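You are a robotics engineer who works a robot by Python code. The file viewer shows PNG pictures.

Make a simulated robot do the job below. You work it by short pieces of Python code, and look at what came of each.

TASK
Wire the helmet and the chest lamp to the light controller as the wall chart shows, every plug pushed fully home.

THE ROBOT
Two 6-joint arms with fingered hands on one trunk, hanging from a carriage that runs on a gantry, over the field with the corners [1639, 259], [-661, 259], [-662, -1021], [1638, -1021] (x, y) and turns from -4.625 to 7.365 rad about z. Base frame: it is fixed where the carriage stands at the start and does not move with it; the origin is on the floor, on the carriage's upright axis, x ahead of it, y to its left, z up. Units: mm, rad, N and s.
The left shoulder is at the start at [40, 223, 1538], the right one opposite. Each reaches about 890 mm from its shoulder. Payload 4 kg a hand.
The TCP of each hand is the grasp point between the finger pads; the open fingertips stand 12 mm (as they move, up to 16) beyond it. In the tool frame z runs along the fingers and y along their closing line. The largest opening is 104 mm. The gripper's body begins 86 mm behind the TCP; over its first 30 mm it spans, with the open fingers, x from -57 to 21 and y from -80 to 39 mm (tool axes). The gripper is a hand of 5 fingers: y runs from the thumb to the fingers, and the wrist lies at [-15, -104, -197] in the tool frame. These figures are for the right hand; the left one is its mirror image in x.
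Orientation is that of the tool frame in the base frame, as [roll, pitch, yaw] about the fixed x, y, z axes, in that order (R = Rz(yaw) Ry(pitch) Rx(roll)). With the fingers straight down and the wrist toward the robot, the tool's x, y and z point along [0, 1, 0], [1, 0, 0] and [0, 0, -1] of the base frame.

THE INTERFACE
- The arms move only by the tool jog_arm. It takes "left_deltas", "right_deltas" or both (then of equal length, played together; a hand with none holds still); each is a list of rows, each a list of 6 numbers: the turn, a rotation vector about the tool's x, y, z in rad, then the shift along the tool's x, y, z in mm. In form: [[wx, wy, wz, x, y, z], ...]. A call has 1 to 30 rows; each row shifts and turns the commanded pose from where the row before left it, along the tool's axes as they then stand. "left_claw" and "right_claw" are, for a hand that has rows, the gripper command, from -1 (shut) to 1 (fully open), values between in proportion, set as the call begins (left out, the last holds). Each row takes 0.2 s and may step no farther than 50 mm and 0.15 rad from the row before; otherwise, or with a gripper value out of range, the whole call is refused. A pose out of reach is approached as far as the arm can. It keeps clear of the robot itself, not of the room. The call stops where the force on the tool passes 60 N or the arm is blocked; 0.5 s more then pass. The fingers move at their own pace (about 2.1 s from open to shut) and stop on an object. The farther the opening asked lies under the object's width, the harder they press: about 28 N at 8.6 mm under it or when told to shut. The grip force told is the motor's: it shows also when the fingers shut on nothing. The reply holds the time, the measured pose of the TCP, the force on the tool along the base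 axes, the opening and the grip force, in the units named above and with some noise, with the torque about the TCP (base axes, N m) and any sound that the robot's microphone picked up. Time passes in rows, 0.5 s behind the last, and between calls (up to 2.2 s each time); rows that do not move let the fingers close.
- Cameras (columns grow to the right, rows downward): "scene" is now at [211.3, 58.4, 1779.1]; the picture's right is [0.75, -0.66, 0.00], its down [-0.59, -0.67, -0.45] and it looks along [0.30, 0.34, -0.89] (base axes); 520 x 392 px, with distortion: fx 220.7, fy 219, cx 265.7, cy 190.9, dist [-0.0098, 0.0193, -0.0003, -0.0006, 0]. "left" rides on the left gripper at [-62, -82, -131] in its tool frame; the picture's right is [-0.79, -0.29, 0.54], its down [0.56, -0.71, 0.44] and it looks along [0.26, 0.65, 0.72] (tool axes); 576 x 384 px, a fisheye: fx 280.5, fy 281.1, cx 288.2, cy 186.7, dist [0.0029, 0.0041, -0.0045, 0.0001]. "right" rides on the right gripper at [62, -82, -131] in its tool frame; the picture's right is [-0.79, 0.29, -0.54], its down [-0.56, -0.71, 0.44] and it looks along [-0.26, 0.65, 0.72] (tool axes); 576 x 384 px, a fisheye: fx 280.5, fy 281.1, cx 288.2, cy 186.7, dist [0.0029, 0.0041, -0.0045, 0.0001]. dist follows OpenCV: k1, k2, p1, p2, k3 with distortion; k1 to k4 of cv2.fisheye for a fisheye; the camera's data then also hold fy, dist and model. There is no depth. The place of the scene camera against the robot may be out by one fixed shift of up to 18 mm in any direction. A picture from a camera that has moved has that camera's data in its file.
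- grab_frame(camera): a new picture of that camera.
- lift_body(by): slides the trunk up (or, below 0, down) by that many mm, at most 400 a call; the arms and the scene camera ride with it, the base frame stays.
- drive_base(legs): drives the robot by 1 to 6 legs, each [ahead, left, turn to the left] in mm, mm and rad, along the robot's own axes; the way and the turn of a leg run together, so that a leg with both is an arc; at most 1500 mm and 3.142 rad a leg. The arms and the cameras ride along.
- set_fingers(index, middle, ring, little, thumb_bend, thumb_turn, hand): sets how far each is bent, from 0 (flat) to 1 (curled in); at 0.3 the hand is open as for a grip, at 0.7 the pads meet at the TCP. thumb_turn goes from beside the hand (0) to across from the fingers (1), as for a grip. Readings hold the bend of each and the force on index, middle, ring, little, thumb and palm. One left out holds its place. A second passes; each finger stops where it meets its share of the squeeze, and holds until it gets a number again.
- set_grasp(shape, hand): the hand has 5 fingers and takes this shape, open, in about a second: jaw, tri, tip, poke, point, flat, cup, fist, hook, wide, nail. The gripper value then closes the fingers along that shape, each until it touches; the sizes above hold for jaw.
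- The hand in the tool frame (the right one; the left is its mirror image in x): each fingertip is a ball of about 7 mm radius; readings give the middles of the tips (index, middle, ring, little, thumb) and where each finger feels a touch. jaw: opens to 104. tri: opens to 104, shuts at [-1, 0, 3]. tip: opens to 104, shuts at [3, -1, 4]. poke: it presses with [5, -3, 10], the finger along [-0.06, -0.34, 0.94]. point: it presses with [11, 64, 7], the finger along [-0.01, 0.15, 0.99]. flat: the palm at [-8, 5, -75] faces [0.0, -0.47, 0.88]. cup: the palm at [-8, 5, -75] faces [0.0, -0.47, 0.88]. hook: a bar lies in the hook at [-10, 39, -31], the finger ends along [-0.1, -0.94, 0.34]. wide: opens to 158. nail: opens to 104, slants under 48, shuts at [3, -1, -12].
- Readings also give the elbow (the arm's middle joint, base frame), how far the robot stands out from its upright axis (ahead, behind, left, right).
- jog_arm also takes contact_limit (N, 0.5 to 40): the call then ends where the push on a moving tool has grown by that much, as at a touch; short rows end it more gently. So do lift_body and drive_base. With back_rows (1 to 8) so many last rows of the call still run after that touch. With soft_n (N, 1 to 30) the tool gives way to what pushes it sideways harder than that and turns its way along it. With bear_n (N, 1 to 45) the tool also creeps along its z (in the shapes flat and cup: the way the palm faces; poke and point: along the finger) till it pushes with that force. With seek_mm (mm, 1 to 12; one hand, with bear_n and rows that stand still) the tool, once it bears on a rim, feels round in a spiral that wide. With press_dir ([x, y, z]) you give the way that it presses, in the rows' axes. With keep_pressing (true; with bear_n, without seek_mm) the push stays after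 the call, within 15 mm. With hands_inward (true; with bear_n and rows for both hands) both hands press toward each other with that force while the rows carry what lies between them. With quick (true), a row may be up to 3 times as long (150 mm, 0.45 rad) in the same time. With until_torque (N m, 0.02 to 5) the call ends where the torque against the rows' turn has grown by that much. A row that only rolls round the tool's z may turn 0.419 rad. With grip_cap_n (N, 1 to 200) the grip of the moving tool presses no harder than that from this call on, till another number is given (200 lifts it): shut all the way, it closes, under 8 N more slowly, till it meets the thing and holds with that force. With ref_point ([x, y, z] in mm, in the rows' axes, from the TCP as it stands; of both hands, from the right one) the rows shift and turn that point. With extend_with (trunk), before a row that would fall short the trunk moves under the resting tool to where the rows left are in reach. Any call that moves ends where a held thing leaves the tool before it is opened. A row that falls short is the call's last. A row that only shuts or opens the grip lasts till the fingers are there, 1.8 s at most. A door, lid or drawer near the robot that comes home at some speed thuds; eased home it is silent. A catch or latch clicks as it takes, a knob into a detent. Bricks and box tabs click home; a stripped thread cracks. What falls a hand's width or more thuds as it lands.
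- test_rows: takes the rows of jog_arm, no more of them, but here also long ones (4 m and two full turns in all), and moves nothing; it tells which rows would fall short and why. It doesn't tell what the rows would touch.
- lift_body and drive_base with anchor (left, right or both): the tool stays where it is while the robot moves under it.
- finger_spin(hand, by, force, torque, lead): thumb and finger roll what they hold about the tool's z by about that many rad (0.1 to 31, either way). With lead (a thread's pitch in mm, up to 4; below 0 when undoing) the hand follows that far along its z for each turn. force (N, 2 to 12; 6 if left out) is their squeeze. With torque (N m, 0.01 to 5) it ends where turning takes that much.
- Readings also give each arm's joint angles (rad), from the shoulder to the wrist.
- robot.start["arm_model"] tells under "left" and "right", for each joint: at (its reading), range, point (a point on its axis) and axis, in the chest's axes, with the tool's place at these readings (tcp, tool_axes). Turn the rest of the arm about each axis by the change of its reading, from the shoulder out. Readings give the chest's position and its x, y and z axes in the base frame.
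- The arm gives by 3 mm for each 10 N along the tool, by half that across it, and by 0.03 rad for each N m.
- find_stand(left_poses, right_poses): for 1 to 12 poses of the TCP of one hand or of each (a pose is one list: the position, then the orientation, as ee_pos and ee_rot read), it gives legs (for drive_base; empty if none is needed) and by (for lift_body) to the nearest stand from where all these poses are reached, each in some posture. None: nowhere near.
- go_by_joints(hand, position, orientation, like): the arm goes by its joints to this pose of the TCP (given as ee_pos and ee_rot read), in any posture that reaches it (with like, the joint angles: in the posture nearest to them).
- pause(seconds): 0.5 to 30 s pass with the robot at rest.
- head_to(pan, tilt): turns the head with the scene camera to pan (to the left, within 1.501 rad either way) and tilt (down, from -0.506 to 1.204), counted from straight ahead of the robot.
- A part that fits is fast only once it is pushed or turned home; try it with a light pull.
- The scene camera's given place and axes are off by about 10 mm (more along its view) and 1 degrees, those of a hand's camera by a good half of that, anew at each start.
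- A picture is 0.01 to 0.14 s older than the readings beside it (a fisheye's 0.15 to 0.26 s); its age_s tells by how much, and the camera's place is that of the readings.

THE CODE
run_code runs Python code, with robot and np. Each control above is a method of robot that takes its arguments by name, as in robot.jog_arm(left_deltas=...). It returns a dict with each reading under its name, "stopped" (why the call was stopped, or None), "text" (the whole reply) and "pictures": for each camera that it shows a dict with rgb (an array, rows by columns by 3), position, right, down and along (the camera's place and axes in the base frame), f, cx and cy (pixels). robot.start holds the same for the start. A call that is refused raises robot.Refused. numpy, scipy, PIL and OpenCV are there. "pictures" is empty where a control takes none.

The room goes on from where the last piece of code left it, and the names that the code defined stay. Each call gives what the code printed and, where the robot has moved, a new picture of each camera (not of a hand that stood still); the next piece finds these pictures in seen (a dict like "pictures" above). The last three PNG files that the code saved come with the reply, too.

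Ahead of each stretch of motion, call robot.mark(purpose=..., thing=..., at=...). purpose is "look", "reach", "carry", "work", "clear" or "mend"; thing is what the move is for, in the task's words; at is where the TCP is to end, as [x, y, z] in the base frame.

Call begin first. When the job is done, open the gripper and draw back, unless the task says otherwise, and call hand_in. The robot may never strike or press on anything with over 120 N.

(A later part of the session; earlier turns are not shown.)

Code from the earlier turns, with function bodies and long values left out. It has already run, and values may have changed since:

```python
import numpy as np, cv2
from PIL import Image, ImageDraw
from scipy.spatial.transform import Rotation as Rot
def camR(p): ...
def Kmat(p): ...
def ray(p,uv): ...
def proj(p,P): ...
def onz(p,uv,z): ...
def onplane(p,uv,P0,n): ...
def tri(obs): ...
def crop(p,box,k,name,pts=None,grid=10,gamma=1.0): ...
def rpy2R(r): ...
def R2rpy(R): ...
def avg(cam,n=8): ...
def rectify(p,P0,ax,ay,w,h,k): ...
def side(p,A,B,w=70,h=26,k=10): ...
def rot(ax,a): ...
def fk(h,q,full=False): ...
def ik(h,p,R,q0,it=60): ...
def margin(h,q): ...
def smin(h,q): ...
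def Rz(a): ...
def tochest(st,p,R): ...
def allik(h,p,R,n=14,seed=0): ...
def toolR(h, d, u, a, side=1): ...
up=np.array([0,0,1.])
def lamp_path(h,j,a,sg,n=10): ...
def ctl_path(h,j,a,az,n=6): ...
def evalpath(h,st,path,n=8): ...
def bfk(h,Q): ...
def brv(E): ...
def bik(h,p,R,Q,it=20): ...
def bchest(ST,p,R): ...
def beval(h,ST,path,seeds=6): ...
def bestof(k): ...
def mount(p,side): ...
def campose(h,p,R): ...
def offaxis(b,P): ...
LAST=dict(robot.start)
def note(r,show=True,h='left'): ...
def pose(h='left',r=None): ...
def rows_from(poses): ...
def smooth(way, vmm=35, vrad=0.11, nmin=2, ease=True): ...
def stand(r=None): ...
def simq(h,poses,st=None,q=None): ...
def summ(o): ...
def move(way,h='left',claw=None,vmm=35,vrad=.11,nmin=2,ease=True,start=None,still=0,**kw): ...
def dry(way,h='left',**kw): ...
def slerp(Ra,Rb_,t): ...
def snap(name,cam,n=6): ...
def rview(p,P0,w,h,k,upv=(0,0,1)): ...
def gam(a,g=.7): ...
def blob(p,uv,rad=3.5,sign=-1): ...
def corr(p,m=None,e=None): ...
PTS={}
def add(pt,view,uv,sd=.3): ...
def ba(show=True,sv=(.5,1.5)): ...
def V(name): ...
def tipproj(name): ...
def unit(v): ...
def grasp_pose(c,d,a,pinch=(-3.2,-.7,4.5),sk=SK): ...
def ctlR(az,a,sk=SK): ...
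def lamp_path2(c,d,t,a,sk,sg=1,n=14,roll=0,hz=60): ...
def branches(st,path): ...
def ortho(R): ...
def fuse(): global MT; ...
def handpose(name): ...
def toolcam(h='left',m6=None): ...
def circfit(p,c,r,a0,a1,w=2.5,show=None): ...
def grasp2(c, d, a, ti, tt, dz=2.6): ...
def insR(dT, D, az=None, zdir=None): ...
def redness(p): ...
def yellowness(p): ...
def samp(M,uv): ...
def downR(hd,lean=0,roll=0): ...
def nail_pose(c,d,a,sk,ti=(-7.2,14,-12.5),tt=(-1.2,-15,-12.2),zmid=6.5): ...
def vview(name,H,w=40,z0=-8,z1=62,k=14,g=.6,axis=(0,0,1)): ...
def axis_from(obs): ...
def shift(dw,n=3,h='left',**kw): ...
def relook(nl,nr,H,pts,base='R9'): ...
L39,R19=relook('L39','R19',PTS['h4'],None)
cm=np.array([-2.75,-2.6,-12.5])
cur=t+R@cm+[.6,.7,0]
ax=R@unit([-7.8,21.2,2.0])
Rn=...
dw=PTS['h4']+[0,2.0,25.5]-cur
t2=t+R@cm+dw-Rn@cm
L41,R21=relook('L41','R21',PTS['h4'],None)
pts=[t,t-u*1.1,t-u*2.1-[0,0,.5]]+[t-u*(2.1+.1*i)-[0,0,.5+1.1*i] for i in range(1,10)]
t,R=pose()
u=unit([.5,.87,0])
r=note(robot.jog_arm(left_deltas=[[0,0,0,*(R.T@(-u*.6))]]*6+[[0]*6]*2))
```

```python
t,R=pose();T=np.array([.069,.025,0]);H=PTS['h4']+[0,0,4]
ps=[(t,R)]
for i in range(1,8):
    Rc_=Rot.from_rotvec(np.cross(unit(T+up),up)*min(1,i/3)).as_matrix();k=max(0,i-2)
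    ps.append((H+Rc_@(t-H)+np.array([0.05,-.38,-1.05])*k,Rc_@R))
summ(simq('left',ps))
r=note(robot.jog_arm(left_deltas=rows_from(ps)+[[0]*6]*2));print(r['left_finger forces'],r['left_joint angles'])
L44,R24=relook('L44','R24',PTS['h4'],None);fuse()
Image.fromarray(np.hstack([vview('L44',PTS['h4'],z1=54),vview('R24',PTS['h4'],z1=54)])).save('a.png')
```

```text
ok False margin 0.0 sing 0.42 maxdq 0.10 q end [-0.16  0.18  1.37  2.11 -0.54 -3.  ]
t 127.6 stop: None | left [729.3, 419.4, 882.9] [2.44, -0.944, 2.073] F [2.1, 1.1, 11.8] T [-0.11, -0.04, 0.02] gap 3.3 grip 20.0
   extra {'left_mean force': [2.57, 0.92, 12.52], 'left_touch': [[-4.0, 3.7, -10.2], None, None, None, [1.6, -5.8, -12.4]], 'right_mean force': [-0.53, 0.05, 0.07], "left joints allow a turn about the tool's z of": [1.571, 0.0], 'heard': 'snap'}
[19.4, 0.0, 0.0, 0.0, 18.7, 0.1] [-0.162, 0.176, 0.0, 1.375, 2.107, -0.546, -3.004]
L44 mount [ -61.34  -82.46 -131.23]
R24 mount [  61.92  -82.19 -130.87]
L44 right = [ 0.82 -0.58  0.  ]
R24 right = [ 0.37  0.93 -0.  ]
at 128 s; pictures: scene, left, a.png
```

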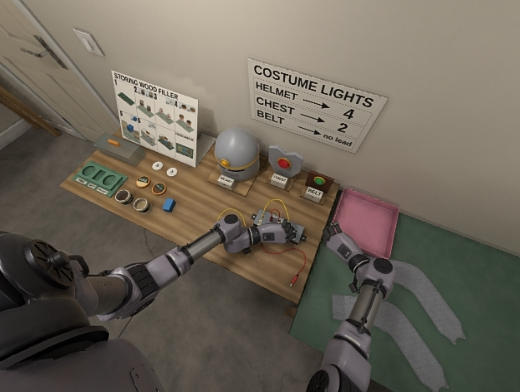

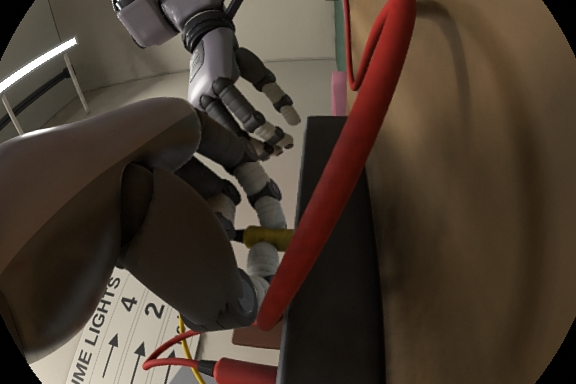

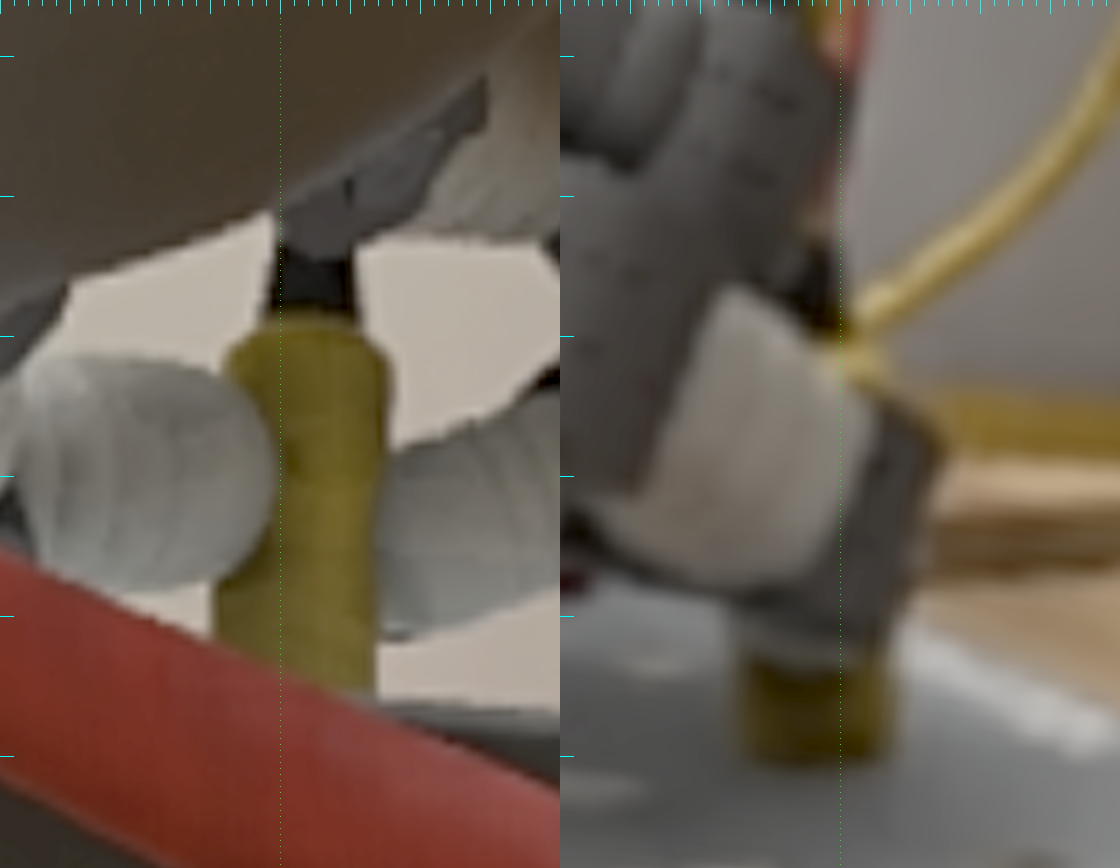

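```python
t,R=pose()
r=note(robot.jog_arm(left_deltas=[[0,0,0,*(R.T@[.25,.65,1.7])]]*4+[[0]*6]*3));print(r['left_finger forces'],r['left_joint angles'])
L45,R25=relook('L45','R25',PTS['h4'],None);fuse()
Image.fromarray(np.hstack([vview('L45',PTS['h4'],z1=54),vview('R25',PTS['h4'],z1=54)])).save('a.png')
```

```text
t 129.1 stop: None | left [727.9, 420.4, 884.5] [2.448, -0.945, 2.069] F [0.6, 0.1, 3.3] T [0.0, -0.04, 0.01] gap 3.1 grip 20.3
   extra {'left_mean force': [1.46, 0.22, 3.36], 'left_touch': [[-3.8, 3.1, -10.8], None, None, None, [2.3, -7.0, -11.2]], 'right_mean force': [-0.08, 0.16, -0.1], "left joints allow a turn about the tool's z of": [1.571, 0.0]}
[19.6, 0.1, 0.1, 0.1, 19.7, 0.0] [-0.166, 0.175, 0.0, 1.389, 2.082, -0.538, -2.979]
L45 mount [ -61.73  -81.91 -131.45]
R25 mount [  62.14  -80.65 -130.24]
L45 right = [ 0.81 -0.58  0.  ]
R25 right = [ 0.37  0.93 -0.  ]
at 129 s; pictures: scene, a.png
```

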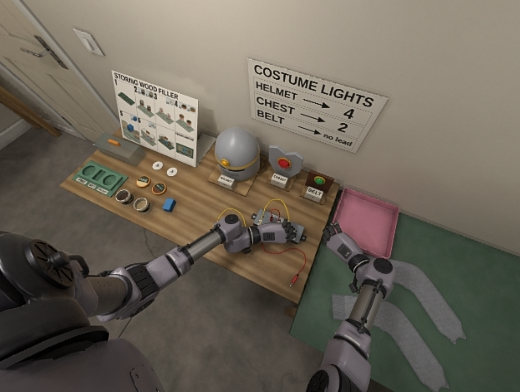

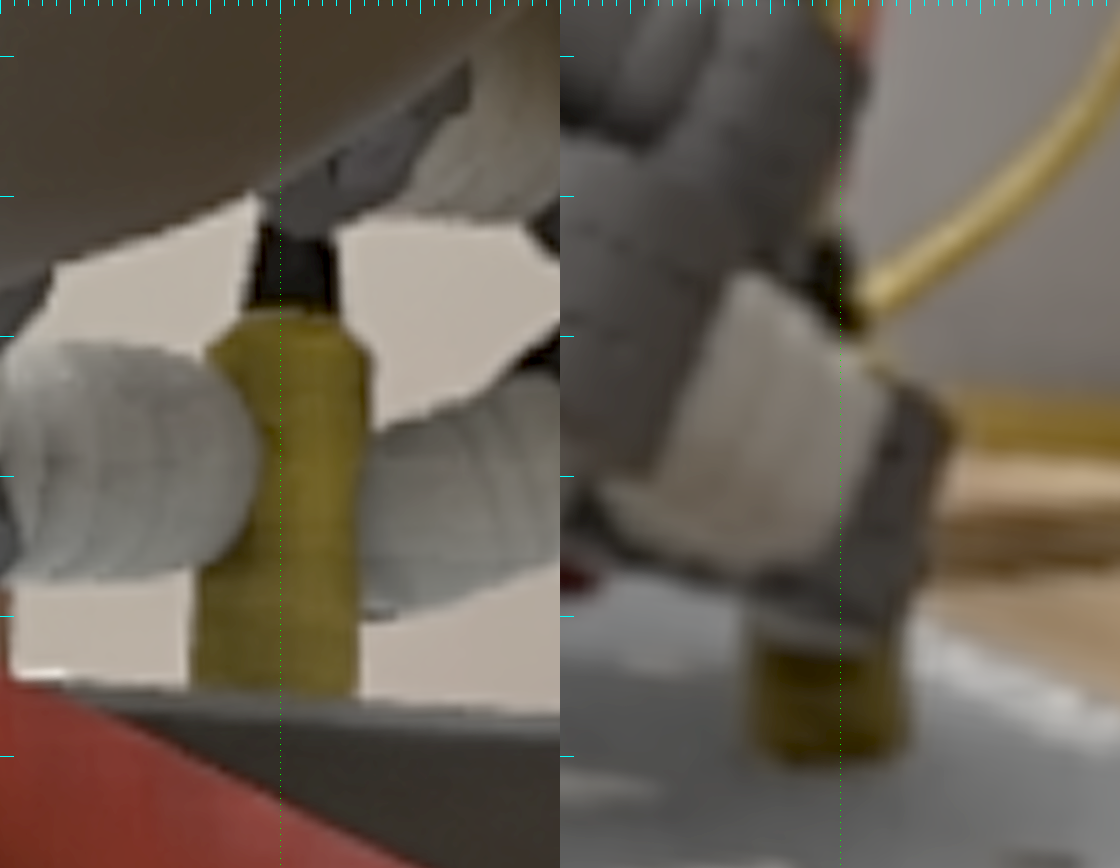

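```python
import inspect
from PIL import Image
print(LAST['text'])
for c in ['scene','left','right']:
    p=robot.grab_frame(camera=c)['pictures'][c]
    Image.fromarray(p['rgb']).resize((p['rgb'].shape[1]*2,p['rgb'].shape[0]*2),Image.LANCZOS).save(f'cur_{c}.png')
print(pose('left'))
import dis
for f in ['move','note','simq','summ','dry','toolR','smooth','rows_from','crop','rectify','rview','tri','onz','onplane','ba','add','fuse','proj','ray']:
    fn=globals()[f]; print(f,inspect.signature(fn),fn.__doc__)
```

```text
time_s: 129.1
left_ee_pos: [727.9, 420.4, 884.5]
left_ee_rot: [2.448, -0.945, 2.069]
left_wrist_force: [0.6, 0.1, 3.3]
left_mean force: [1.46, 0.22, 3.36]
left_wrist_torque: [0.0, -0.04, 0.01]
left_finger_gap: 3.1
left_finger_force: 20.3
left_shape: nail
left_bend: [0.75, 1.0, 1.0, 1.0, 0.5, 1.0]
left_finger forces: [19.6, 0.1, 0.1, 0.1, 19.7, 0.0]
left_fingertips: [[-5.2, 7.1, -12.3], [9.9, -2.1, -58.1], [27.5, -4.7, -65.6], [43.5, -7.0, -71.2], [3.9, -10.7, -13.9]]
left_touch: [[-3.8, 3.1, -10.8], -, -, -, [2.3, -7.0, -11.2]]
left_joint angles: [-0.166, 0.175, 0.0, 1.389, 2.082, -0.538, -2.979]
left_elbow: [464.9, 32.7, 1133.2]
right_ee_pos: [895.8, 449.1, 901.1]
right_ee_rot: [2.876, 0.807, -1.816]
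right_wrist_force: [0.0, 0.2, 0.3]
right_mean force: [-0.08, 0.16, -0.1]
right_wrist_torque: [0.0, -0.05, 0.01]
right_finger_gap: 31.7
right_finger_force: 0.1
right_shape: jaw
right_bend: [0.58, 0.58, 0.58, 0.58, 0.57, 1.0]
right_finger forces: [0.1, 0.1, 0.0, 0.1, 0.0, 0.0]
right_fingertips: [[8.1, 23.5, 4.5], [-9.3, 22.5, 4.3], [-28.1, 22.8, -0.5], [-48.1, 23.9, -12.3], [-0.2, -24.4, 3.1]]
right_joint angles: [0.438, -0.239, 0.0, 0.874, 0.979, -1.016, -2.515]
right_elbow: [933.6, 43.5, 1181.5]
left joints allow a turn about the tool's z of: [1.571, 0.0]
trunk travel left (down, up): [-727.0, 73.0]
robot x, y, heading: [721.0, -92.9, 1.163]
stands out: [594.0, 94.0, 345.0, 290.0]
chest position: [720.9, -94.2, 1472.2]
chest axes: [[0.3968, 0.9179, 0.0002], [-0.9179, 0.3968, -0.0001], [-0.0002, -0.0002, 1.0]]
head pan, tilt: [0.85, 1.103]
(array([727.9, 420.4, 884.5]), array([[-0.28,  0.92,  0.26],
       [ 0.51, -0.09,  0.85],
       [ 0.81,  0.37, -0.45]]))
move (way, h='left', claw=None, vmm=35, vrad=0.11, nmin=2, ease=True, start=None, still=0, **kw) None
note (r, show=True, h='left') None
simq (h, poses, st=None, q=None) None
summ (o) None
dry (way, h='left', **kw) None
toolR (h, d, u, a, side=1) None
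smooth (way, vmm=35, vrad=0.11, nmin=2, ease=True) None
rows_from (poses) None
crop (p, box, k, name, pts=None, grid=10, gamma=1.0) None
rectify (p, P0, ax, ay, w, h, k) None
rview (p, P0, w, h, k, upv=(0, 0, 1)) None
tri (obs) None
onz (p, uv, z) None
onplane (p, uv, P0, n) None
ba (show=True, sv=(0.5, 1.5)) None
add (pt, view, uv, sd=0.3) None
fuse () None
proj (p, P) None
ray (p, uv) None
at 129 s; pictures: cur_scene.png, cur_left.png, cur_right.png
```

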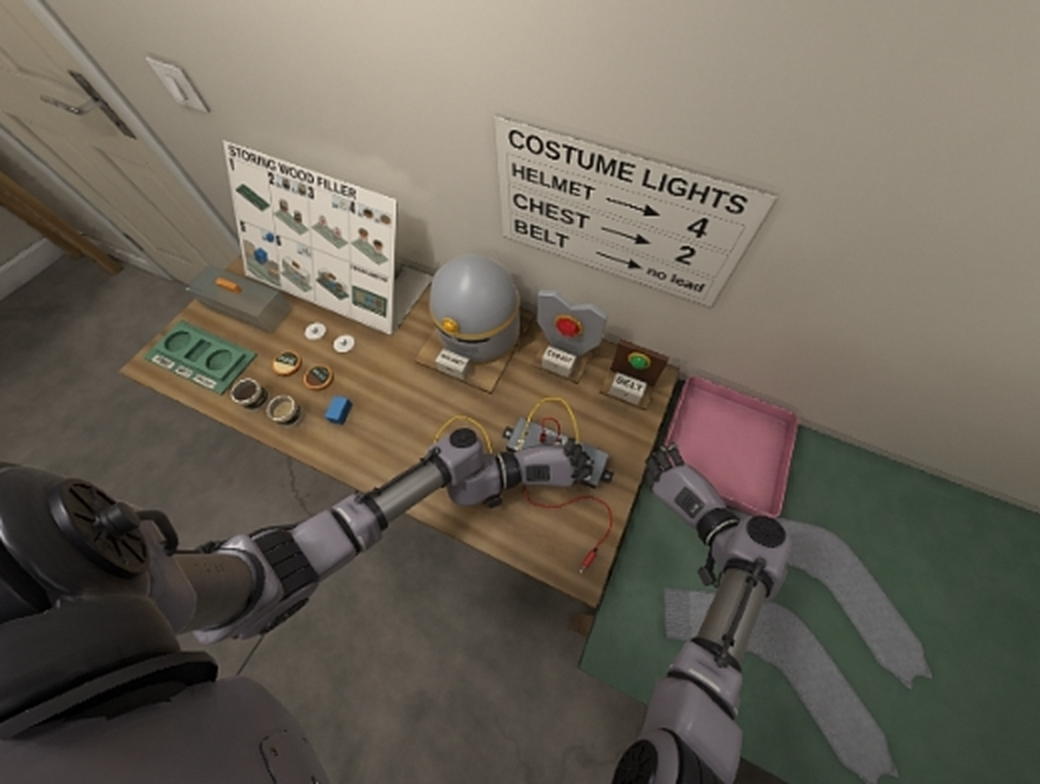

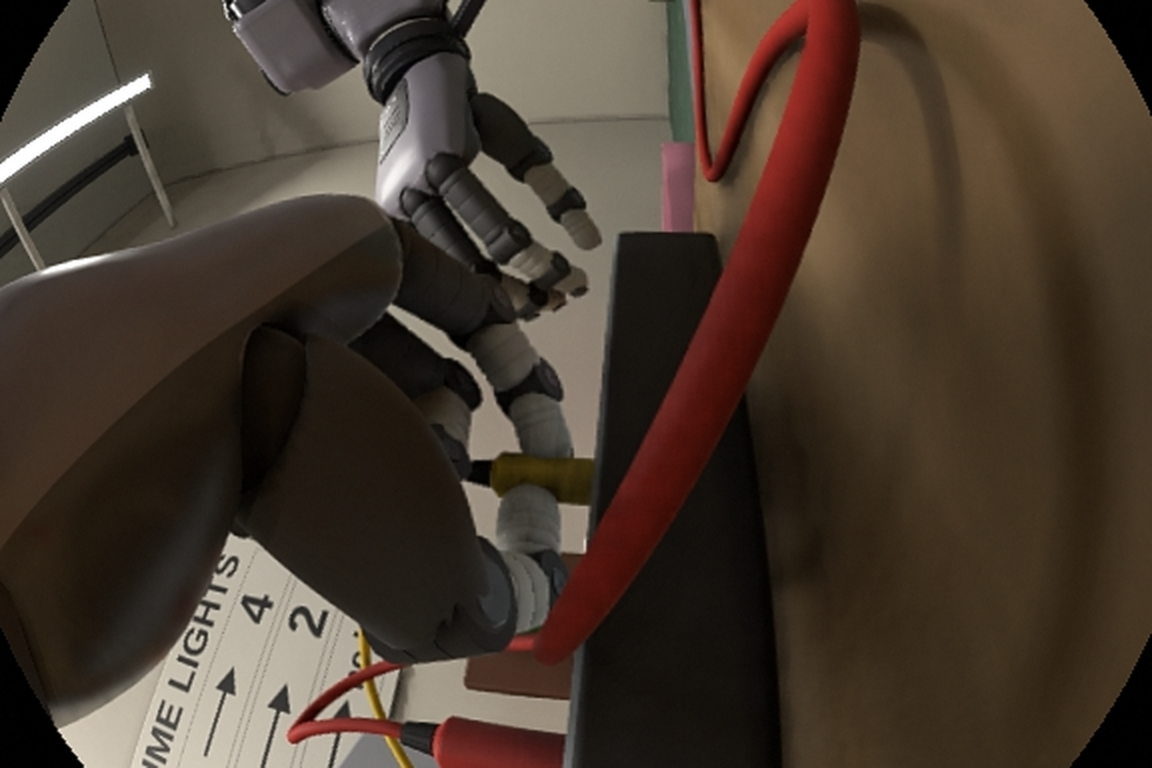

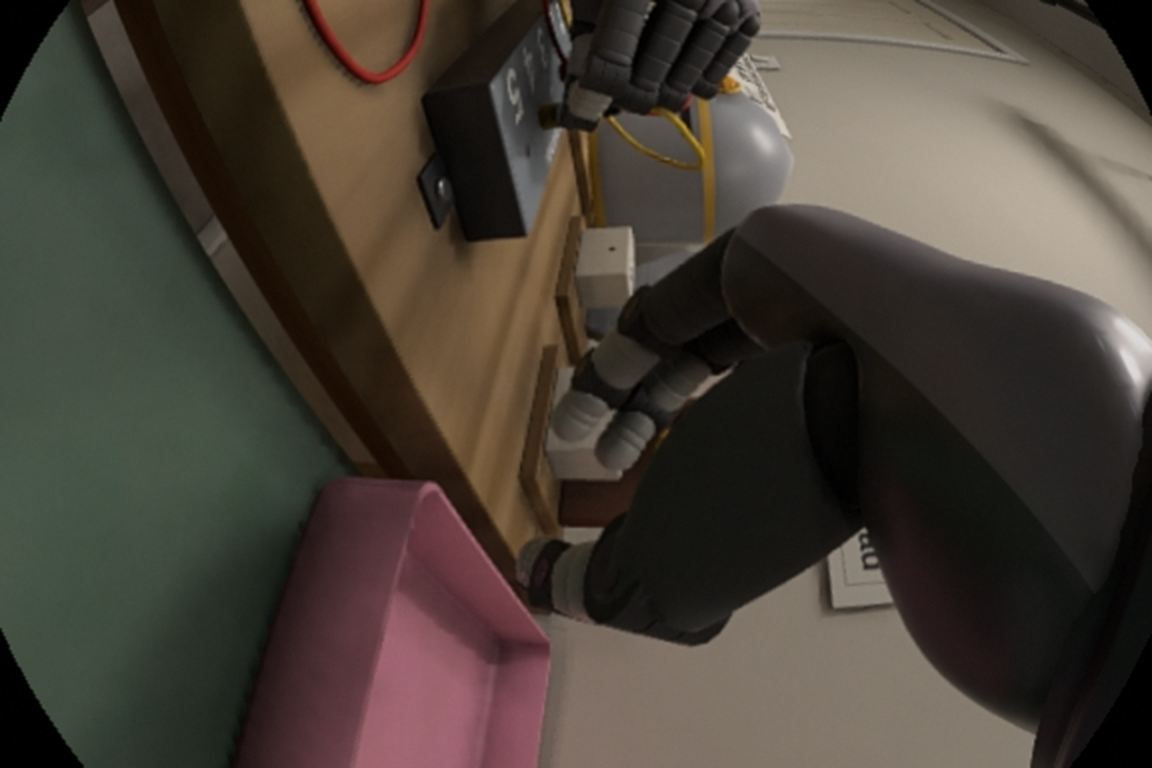

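```python
t,R=pose('left')
robot.mark(purpose='work',thing='yellow plug in socket 4 (light pull)',at=(t+[0,0,3]).tolist())
v=R.T@np.array([0,0,1.0])
r=note(robot.jog_arm(left_deltas=[[0,0,0,*v]]*3+[[0]*6]*3))
a=snap('Lp4','left',8)
crop(a,(220,190,330,290),9,'c1.png',gamma=.6)
```

```text
t 130.4 stop: None | left [728.3, 418.8, 885.2] [2.452, -0.947, 2.063] F [0.4, -0.1, 0.9] T [0.07, -0.06, 0.0] gap 2.3 grip 19.7
   extra {'left_mean force': [1.87, 0.95, 0.21], 'left_touch': [[-3.6, 3.2, -11.1], None, None, None, [1.1, -6.1, -10.9]], 'right_mean force': [0.02, -0.04, 0.39], "left joints allow a turn about the tool's z of": [1.571, 0.0]}
Lp4 mount [ -60.3   -82.2  -130.67]
at 130 s; pictures: scene, c1.png
```

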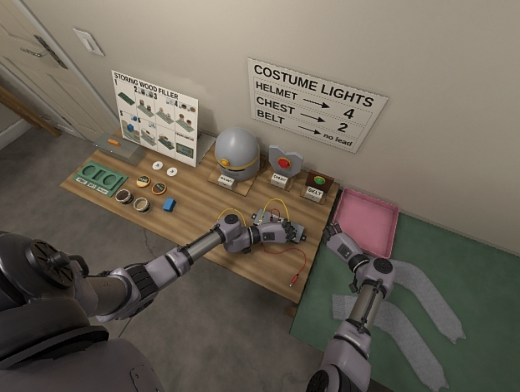

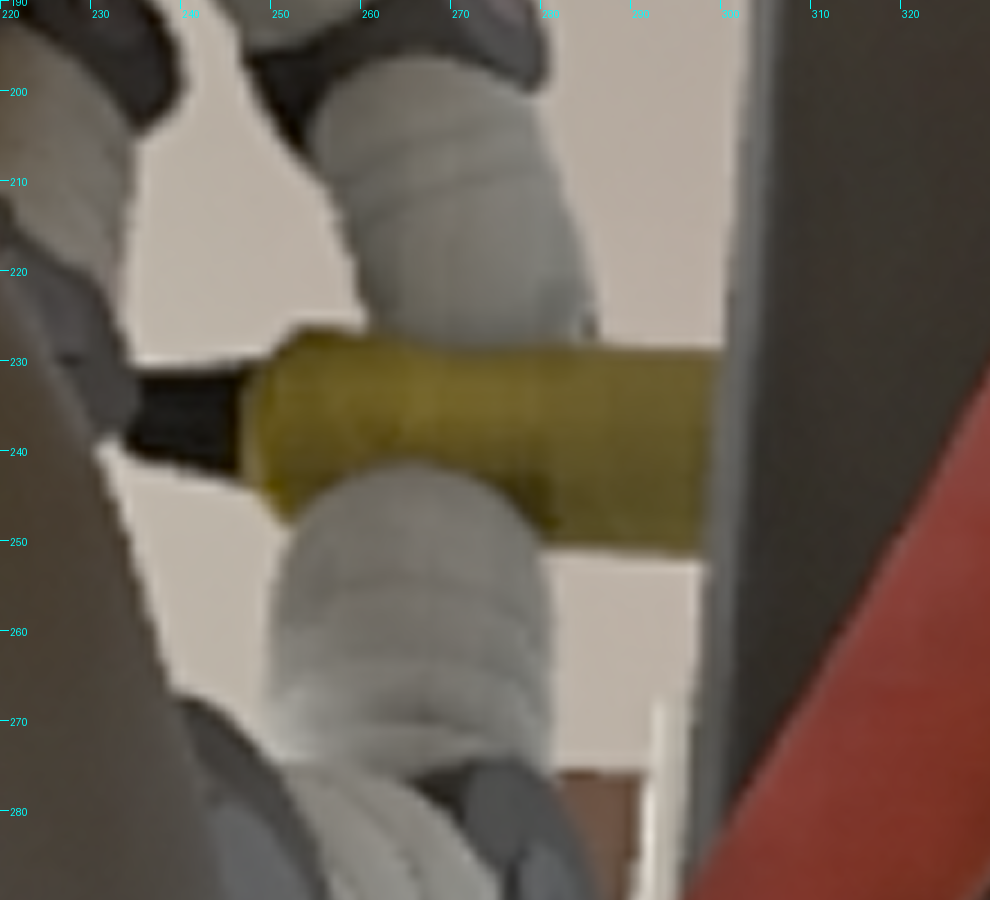

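```python
t,R=pose('left')
v=R.T@np.array([0,0,1.0])
r=note(robot.jog_arm(left_deltas=[[0,0,0,*v]]*2+[[0]*6]*3))
a=snap('Lp4b','left',8)
crop(a,(220,190,330,290),9,'c1.png',gamma=.6)
```

```text
t 131.5 stop: None | left [727.8, 419.7, 887.3] [2.448, -0.947, 2.067] F [0.1, 1.4, -1.8] T [0.1, -0.07, -0.02] gap 2.1 grip 19.7
   extra {'left_mean force': [0.49, 0.99, -1.94], 'left_touch': [[-3.7, 3.3, -9.8], None, None, None, [1.0, -6.7, -10.7]], 'right_mean force': [-0.2, -0.17, -0.01], "left joints allow a turn about the tool's z of": [1.571, 0.0]}
Lp4b mount [ -62.15  -81.42 -130.59]
at 132 s; pictures: scene, c1.png
```

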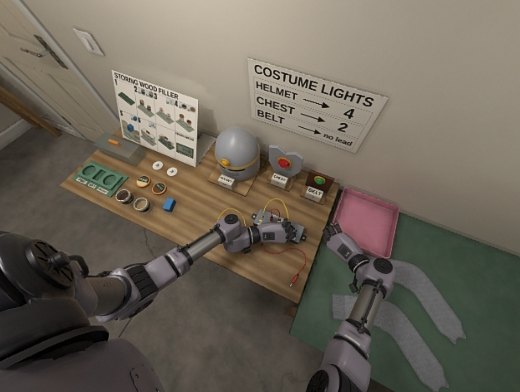

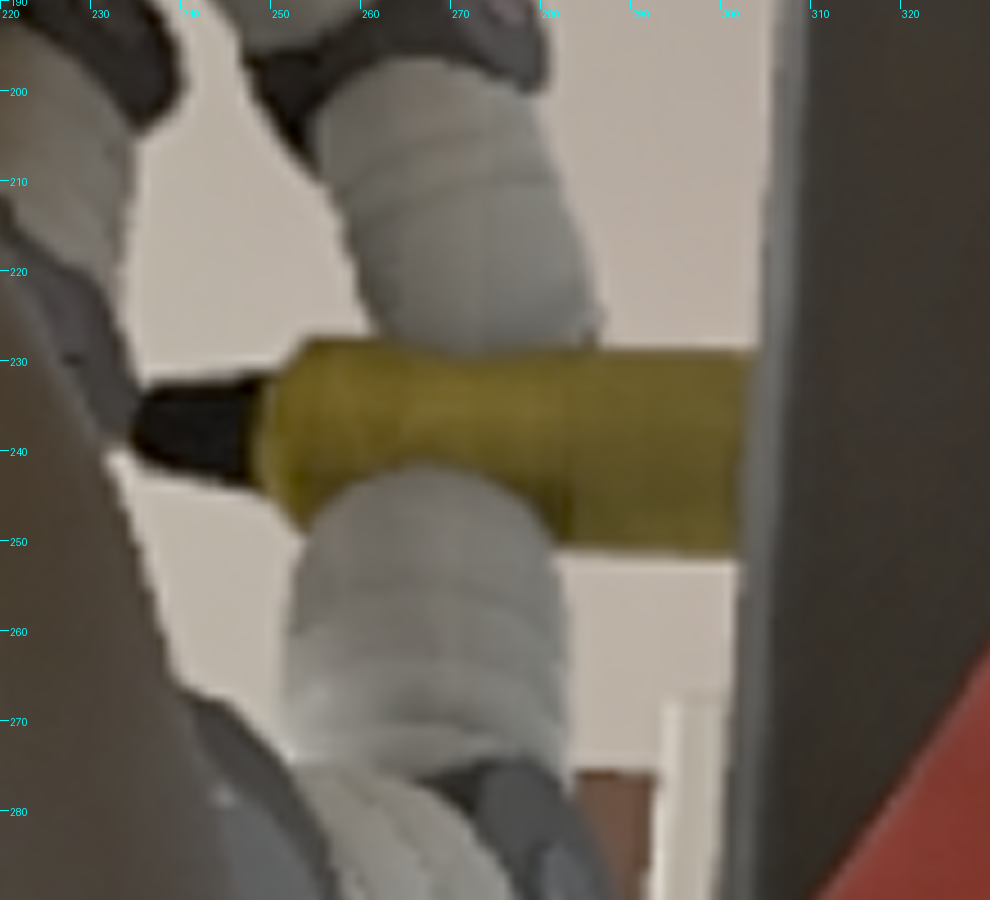

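```python
t,R=pose('left')
c=np.array([444.3,222,847]);d=unit(np.array([.12,-.99,0]))
for a in (.2,.3,.43):
    pg,Rg=nail_pose(c,d,a,np.radians(11))
    way=[(t+[2,-22,14],R),(t+[0,-70,55],R),((t+pg)/2+[0,-20,90],slerp(R,Rg,.4)),(pg+[0,0,60],Rg),(pg,Rg)]
    ang=np.pi/2-np.arctan2(d[1],d[0])
    p1=np.array([414,455,879.3-847+pg[2]])
    for u in np.linspace(0,1,8): way.append((pg*(1-u)+(p1-[0,40,0])*u+[0,0,60],Rz(ang*u)@Rg))
    way.append((p1-[0,30,0],way[-1][1]));way.append((p1,way[-1][1]))
    ps=smooth([(t,R)]+way)
    o=simq('left',ps)
    print(a,pg,R2rpy(Rg));print(summ(o))
print(type(o),len(o),o[0])
```

```text
0.2 [443.63 223.61 834.76] [-3.09  0.19  1.89]
ok True margin 0.05 sing 0.4 maxdq 0.32 q end [ 0.09  0.24  1.19 -0.36 -1.48  2.26]
None
0.3 [443.77 222.32 834.66] [-3.07  0.29  1.9 ]
ok True margin 0.05 sing 0.4 maxdq 0.32 q end [ 0.03  0.23  1.24 -0.4  -1.4   2.34]
None
0.43 [443.97 220.64 834.72] [-3.04  0.42  1.91]
ok True margin 0.05 sing 0.4 maxdq 0.31 q end [-0.03  0.22  1.28 -0.47 -1.3   2.46]
None
<class 'list'> 53 (True, 0.05, np.float64(0.46), array([-0.17,  0.18,  1.41,  2.06, -0.53, -2.96]))
at 132 s; pictures: none, as the robot has not moved
```

```python
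t,R=pose('left')
robot.mark(purpose='clear',thing='yellow plug in socket 4',at=(t+[0,-75,60]).tolist())
r=note(robot.jog_arm(left_deltas=[[0]*6],left_claw=-0.58))
r=move([(t+[1,-20,13],R),(t+[0,-75,60],R)],vmm=14,contact_limit=6)
print(LAST['left_joint angles'])
```

```text
t 132.6 stop: None | left [728.5, 419.8, 888.8] [2.45, -0.946, 2.066] F [1.2, -0.4, 0.4] T [0.01, 0.01, -0.01] gap 22.7 grip 0.1
   extra {'left_mean force': [0.07, 0.38, -3.15], 'right_mean force': [0.06, 0.2, -0.33], "left joints allow a turn about the tool's z of": [1.571, 0.0]}
t 136.9 stop: None | left [726.4, 345.7, 947.2] [2.452, -0.945, 2.065] F [-0.7, -0.4, -0.1] T [0.0, -0.01, -0.01] gap 22.6 grip 0.1
   extra {"left joints allow a turn about the tool's z of": [1.047, 0.0]}
[-0.456, 0.098, 0.0, 1.862, 1.689, -0.445, -2.627]
at 137 s; pictures: scene, left
```

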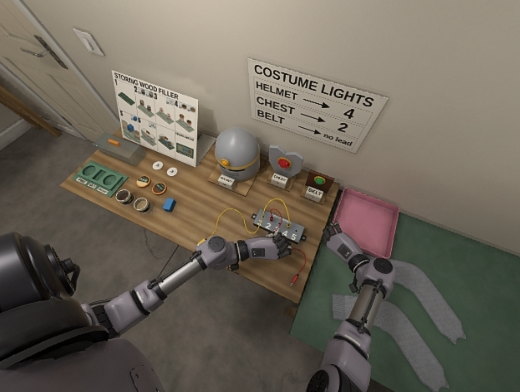

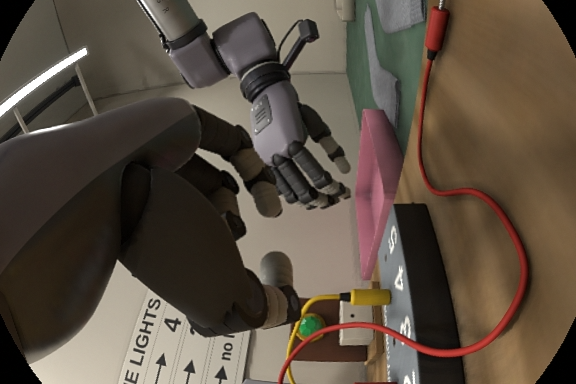

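```python
s=snap('S20','scene',16);a=snap('L20','left',10);b=snap('R20','right',16)
S=V('S20')
crop(S,(175,175,325,295),7,'c1.png',gamma=.8)
crop(V('L20'),(330,250,430,384),7,'c2.png',gamma=.7)
crop(V('R20'),(210,0,350,130),7,'c3.png',gamma=.7)
for k in ('yU_tip','yU_rel','h2','h4','slot','rA_tip','rA_rel'): print(k,proj(S,PTS[k]))
```

```text
L20 mount [ -62.07  -81.97 -131.78]
R20 mount [  62.25  -81.14 -130.64]
yU_tip [198.79 247.28]
yU_rel [203.39 236.9 ]
h2 [271.11 219.7 ]
h4 [287.59 226.87]
slot [224.94 184.24]
rA_tip [290.13 285.59]
rA_rel [297.09 274.01]
at 137 s; pictures: c1.png, c2.png, c3.png
```

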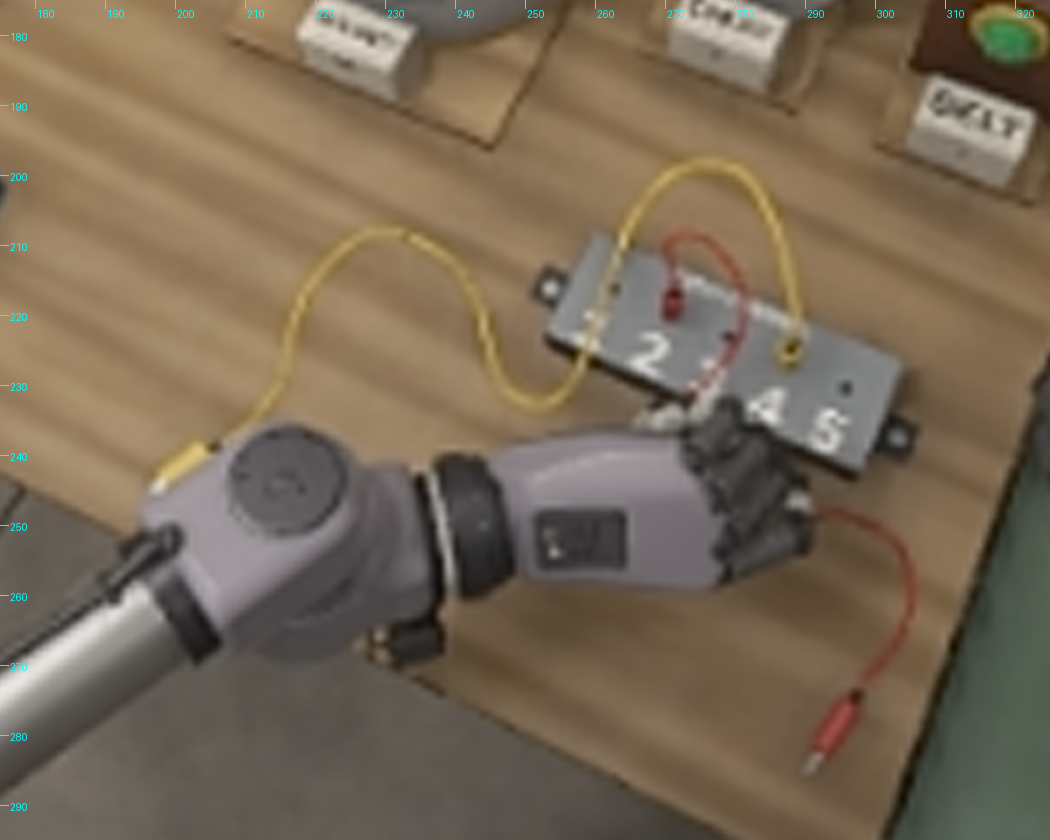

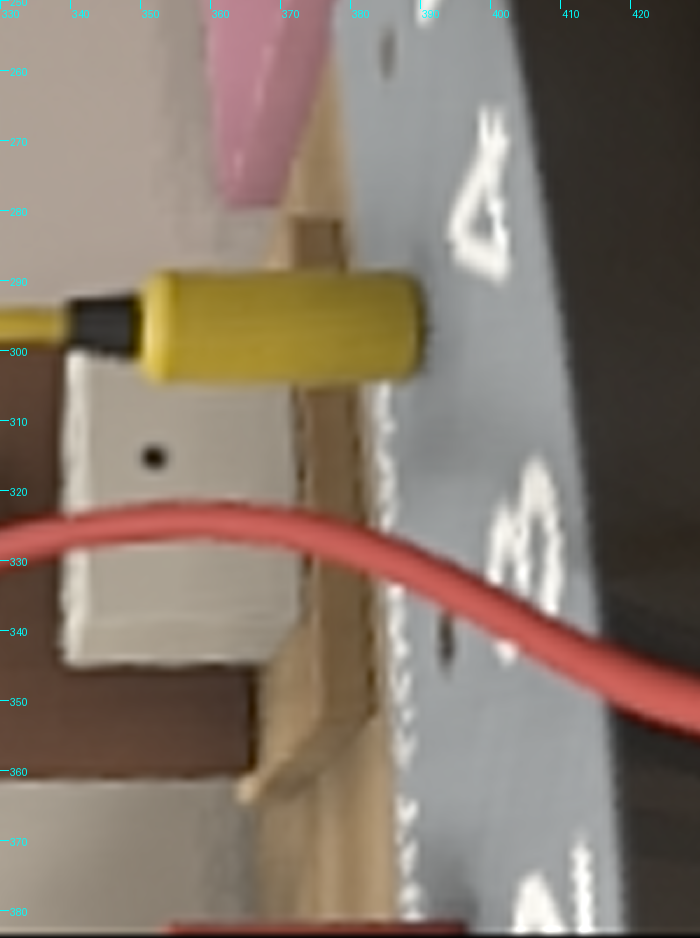

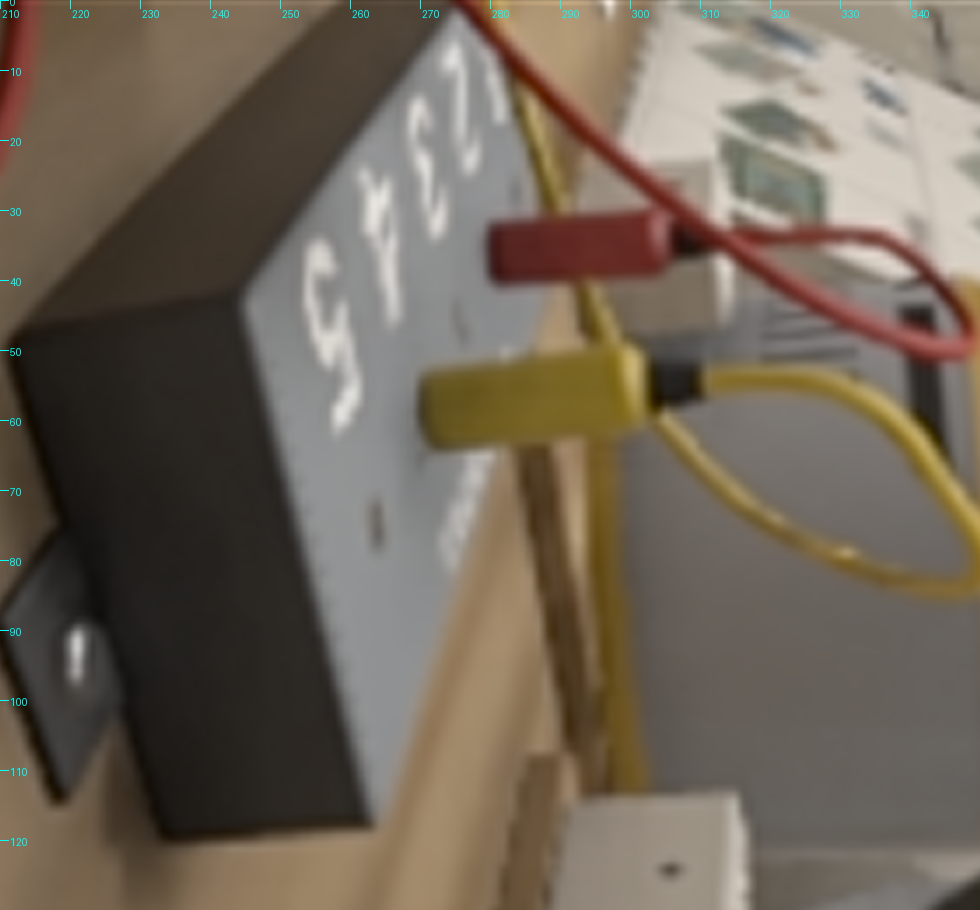

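```python
im=rectify(S,np.array([600,350,846.]),np.array([1,0,0.]),np.array([0,-1,0.]),560,420,2)
im=gam(im,.8).copy()
import cv2
for x in range(350,880,50):
    cv2.line(im,(int((x-320)*2),0),(int((x-320)*2),12),(0,255,255),1);cv2.putText(im,str(x),(int((x-320)*2)+2,22),0,.4,(0,255,255))
for y in range(150,560,50):
    cv2.line(im,(0,int((560-y)*2)),(12,int((560-y)*2)),(0,255,255),1);cv2.putText(im,str(y),(14,int((560-y)*2)+4),0,.4,(0,255,255))
Image.fromarray(im.astype(np.uint8)).save('c1.png')
crop(S,(188,226,220,254),30,'c2.png',grid=2,gamma=.9)
```

```text
at 137 s; pictures: c1.png, c2.png
```

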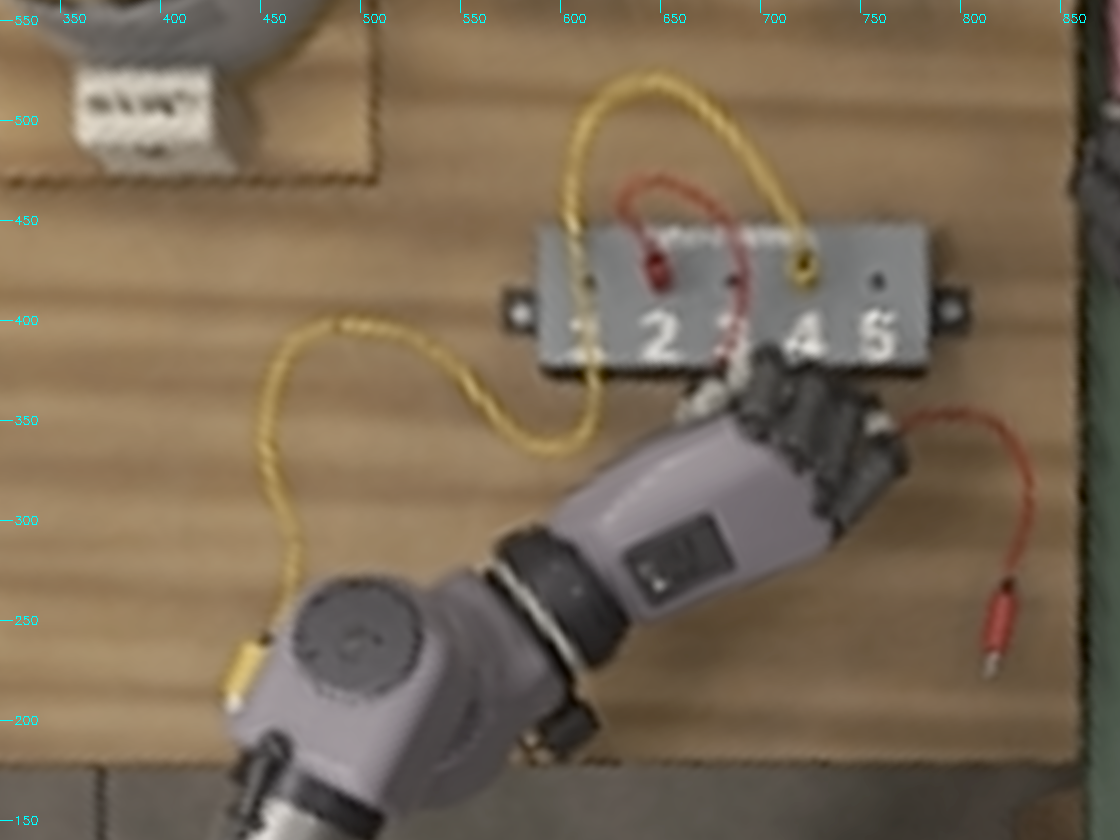

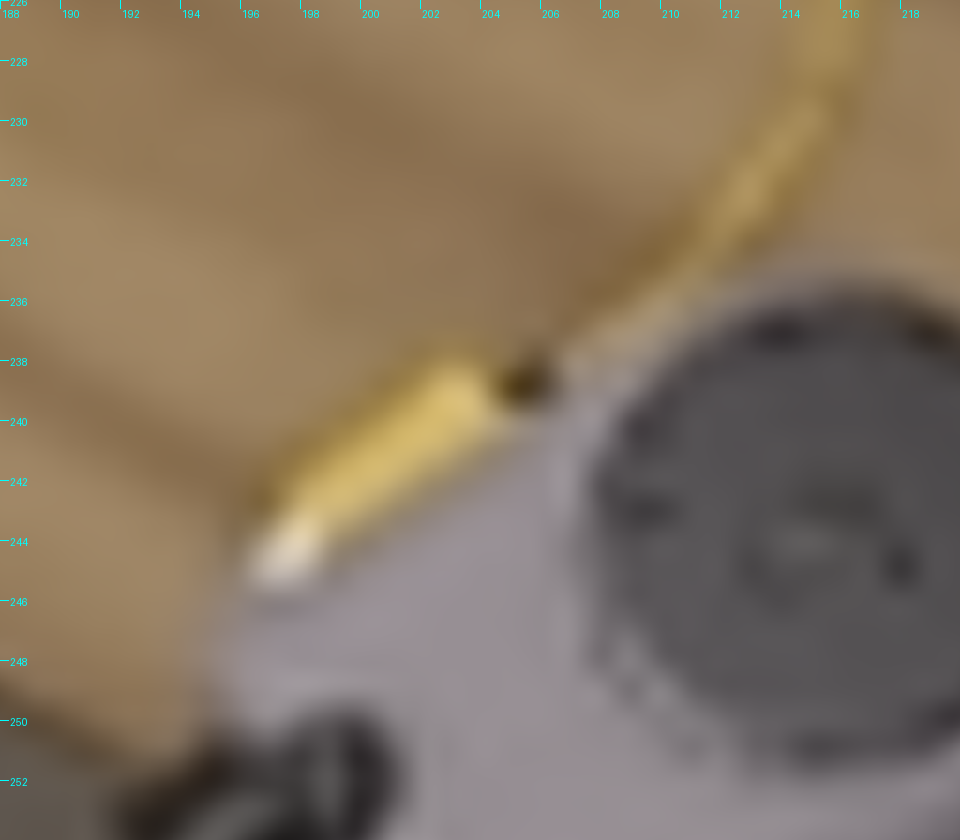

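```python
tipU=onz(S,(196.6,245.6),846.5);relU=onz(S,(205.4,238.8),846.5);print(tipU,relU,unit(tipU-relU))
print([ (j['range']) for j in robot.start['arm_model']['left']['joints']] if 'joints' in robot.start['arm_model']['left'] else robot.start['arm_model']['left'].keys())
t,R=pose('left')
c=np.array([445.5,224,847]);d=unit(tipU-relU)
for a in (.25,.35):
    pg,Rg=nail_pose(c,d,a,np.radians(12))
    way=[((t+pg)/2+[0,-10,65],slerp(R,Rg,.55)),(pg+[0,0,55],Rg),(pg,Rg)]
    ang=np.pi/2-np.arctan2(d[1],d[0])
    p1=np.array([414,455,879.3-846+pg[2]])
    for u in np.linspace(0,1,8): way.append((pg*(1-u)+(p1-[0,40,0])*u+[0,0,60],Rz(ang*u)@Rg))
    way.append((p1-[0,30,0],way[-1][1]));way.append((p1,way[-1][1]))
    ps=smooth([(t,R)]+way)
    o=simq('left',ps)
    print(a,pg,R2rpy(Rg));summ(o)
for x in o[::2]: print(x)
```

```text
[435.87 203.22 846.5 ] [452.32 240.08 846.5 ] [-0.41 -0.91  0.  ]
dict_keys(['at', 'range', 'point', 'axis', 'slides', 'tcp', 'tool_axes'])
0.25 [445.47 225.14 834.7 ] [-3.08  0.24  1.37]
ok True margin 0.31 sing 0.4 maxdq 0.25 q end [ 0.07  0.24  1.21 -0.37 -1.45  2.31]
0.35 [444.94 223.94 834.66] [-3.06  0.34  1.38]
ok True margin 0.32 sing 0.4 maxdq 0.26 q end [ 0.01  0.23  1.26 -0.42 -1.38  2.39]
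(True, 0.38, np.float64(0.4), array([-0.45,  0.1 ,  1.86,  1.68, -0.44, -2.62]))
(True, 0.5, np.float64(0.53), array([-0.5 ,  0.1 ,  1.97,  1.34, -0.49, -2.24]))
(True, 0.42, np.float64(0.76), array([-0.56,  0.17,  2.09,  1.01, -0.63, -1.78]))
(True, 0.35, np.float64(0.87), array([-0.59,  0.32,  2.16,  0.92, -0.77, -1.48]))
(True, 0.32, np.float64(0.84), array([-0.61,  0.52,  2.2 ,  0.98, -0.87, -1.26]))
(True, 0.35, np.float64(0.76), array([-0.65,  0.76,  2.17,  1.16, -0.91, -1.15]))
(True, 0.48, np.float64(0.74), array([-0.65,  0.89,  2.04,  1.37, -1.  , -1.2 ]))
(True, 0.66, np.float64(0.92), array([-0.5 ,  0.78,  1.83,  1.37, -1.32, -1.26]))
(True, 0.55, np.float64(1.07), array([-0.32,  0.57,  1.53,  1.2 , -1.46, -1.43]))
(True, 0.6, np.float64(0.96), array([-0.45,  0.74,  1.78,  1.34, -1.41, -1.25]))
(True, 0.64, np.float64(0.91), array([-0.51,  0.82,  1.78,  1.45, -1.21, -1.11]))
(True, 0.59, np.float64(0.89), array([-0.56,  0.88,  1.78,  1.52, -1.03, -0.98]))
(True, 0.53, np.float64(0.81), array([-0.62,  0.93,  1.79,  1.57, -0.84, -0.83]))
(True, 0.46, np.float64(0.65), array([-0.69,  0.97,  1.82,  1.55, -0.65, -0.63]))
(True, 0.4, np.float64(0.52), array([-0.75,  0.96,  1.85,  1.41, -0.49, -0.35]))
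(True, 0.36, np.float64(0.49), array([-0.79,  0.91,  1.88,  1.1 , -0.38,  0.05]))
(True, 0.35, np.float64(0.55), array([-0.8 ,  0.83,  1.88,  0.72, -0.35,  0.5 ]))
(True, 0.37, np.float64(0.64), array([-0.78,  0.74,  1.86,  0.36, -0.38,  0.93]))
(True, 0.4, np.float64(0.74), array([-0.76,  0.67,  1.85,  0.09, -0.47,  1.27]))
(True, 0.44, np.float64(0.87), array([-0.71,  0.6 ,  1.85, -0.07, -0.6 ,  1.51]))
(True, 0.5, np.float64(1.03), array([-0.65,  0.52,  1.86, -0.17, -0.76,  1.68]))
(True, 0.58, np.float64(1.18), array([-0.57,  0.45,  1.85, -0.25, -0.93,  1.81]))
(True, 0.67, np.float64(1.24), array([-0.48,  0.38,  1.83, -0.3 , -1.1 ,  1.93]))
(True, 0.73, np.float64(1.27), array([-0.39,  0.33,  1.78, -0.35, -1.26,  2.05]))
(True, 0.59, np.float64(1.3), array([-0.28,  0.29,  1.72, -0.38, -1.42,  2.17]))
(True, 0.45, np.float64(1.34), array([-0.17,  0.26,  1.64, -0.38, -1.56,  2.31]))
(True, 0.59, np.float64(1.31), array([-0.09,  0.22,  1.38, -0.43, -1.41,  2.4 ]))
(True, 0.61, np.float64(1.23), array([ 0.01,  0.23,  1.26, -0.42, -1.38,  2.39]))
at 137 s; pictures: none, as the robot has not moved
```

```python
t,R=pose('left')
aU=.3
pg,Rg=nail_pose(c,d,aU,np.radians(12))
way=[((t+pg)/2+[0,-10,62],slerp(R,Rg,.55)),(pg+[0,0,45],Rg)]
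robot.mark(purpose='reach',thing='flat plug of the yellow lead',at=pg.tolist())
r=move(way,claw=-0.46,vmm=35,vrad=.12)
print(LAST['left_joint angles'],LAST['left_fingertips'])
a=snap('L21','left',12);s=snap('S21','scene',12)
crop(V('L21'),(230,150,430,310),5,'c1.png',gamma=.7)
```

```text
t 140.2 stop: None | left [445.5, 223.8, 880.0] [-3.07, 0.292, 1.372] F [-0.8, -0.2, 0.5] T [-0.01, 0.03, 0.0] gap 27.1 grip 0.1
   extra {"left joints allow a turn about the tool's z of": [0.698, -3.665]}
[-0.45, 0.709, 0.0, 1.749, 1.311, -1.372, -1.323] [[-8.2, 19.9, -12.2], [10.2, -3.7, -46.5], [26.5, -7.3, -56.6], [42.4, -10.9, -61.5], [-0.4, -22.2, -13.5]]
L21 mount [ -61.81  -81.84 -131.49]
at 140 s; pictures: scene, left, c1.png
```

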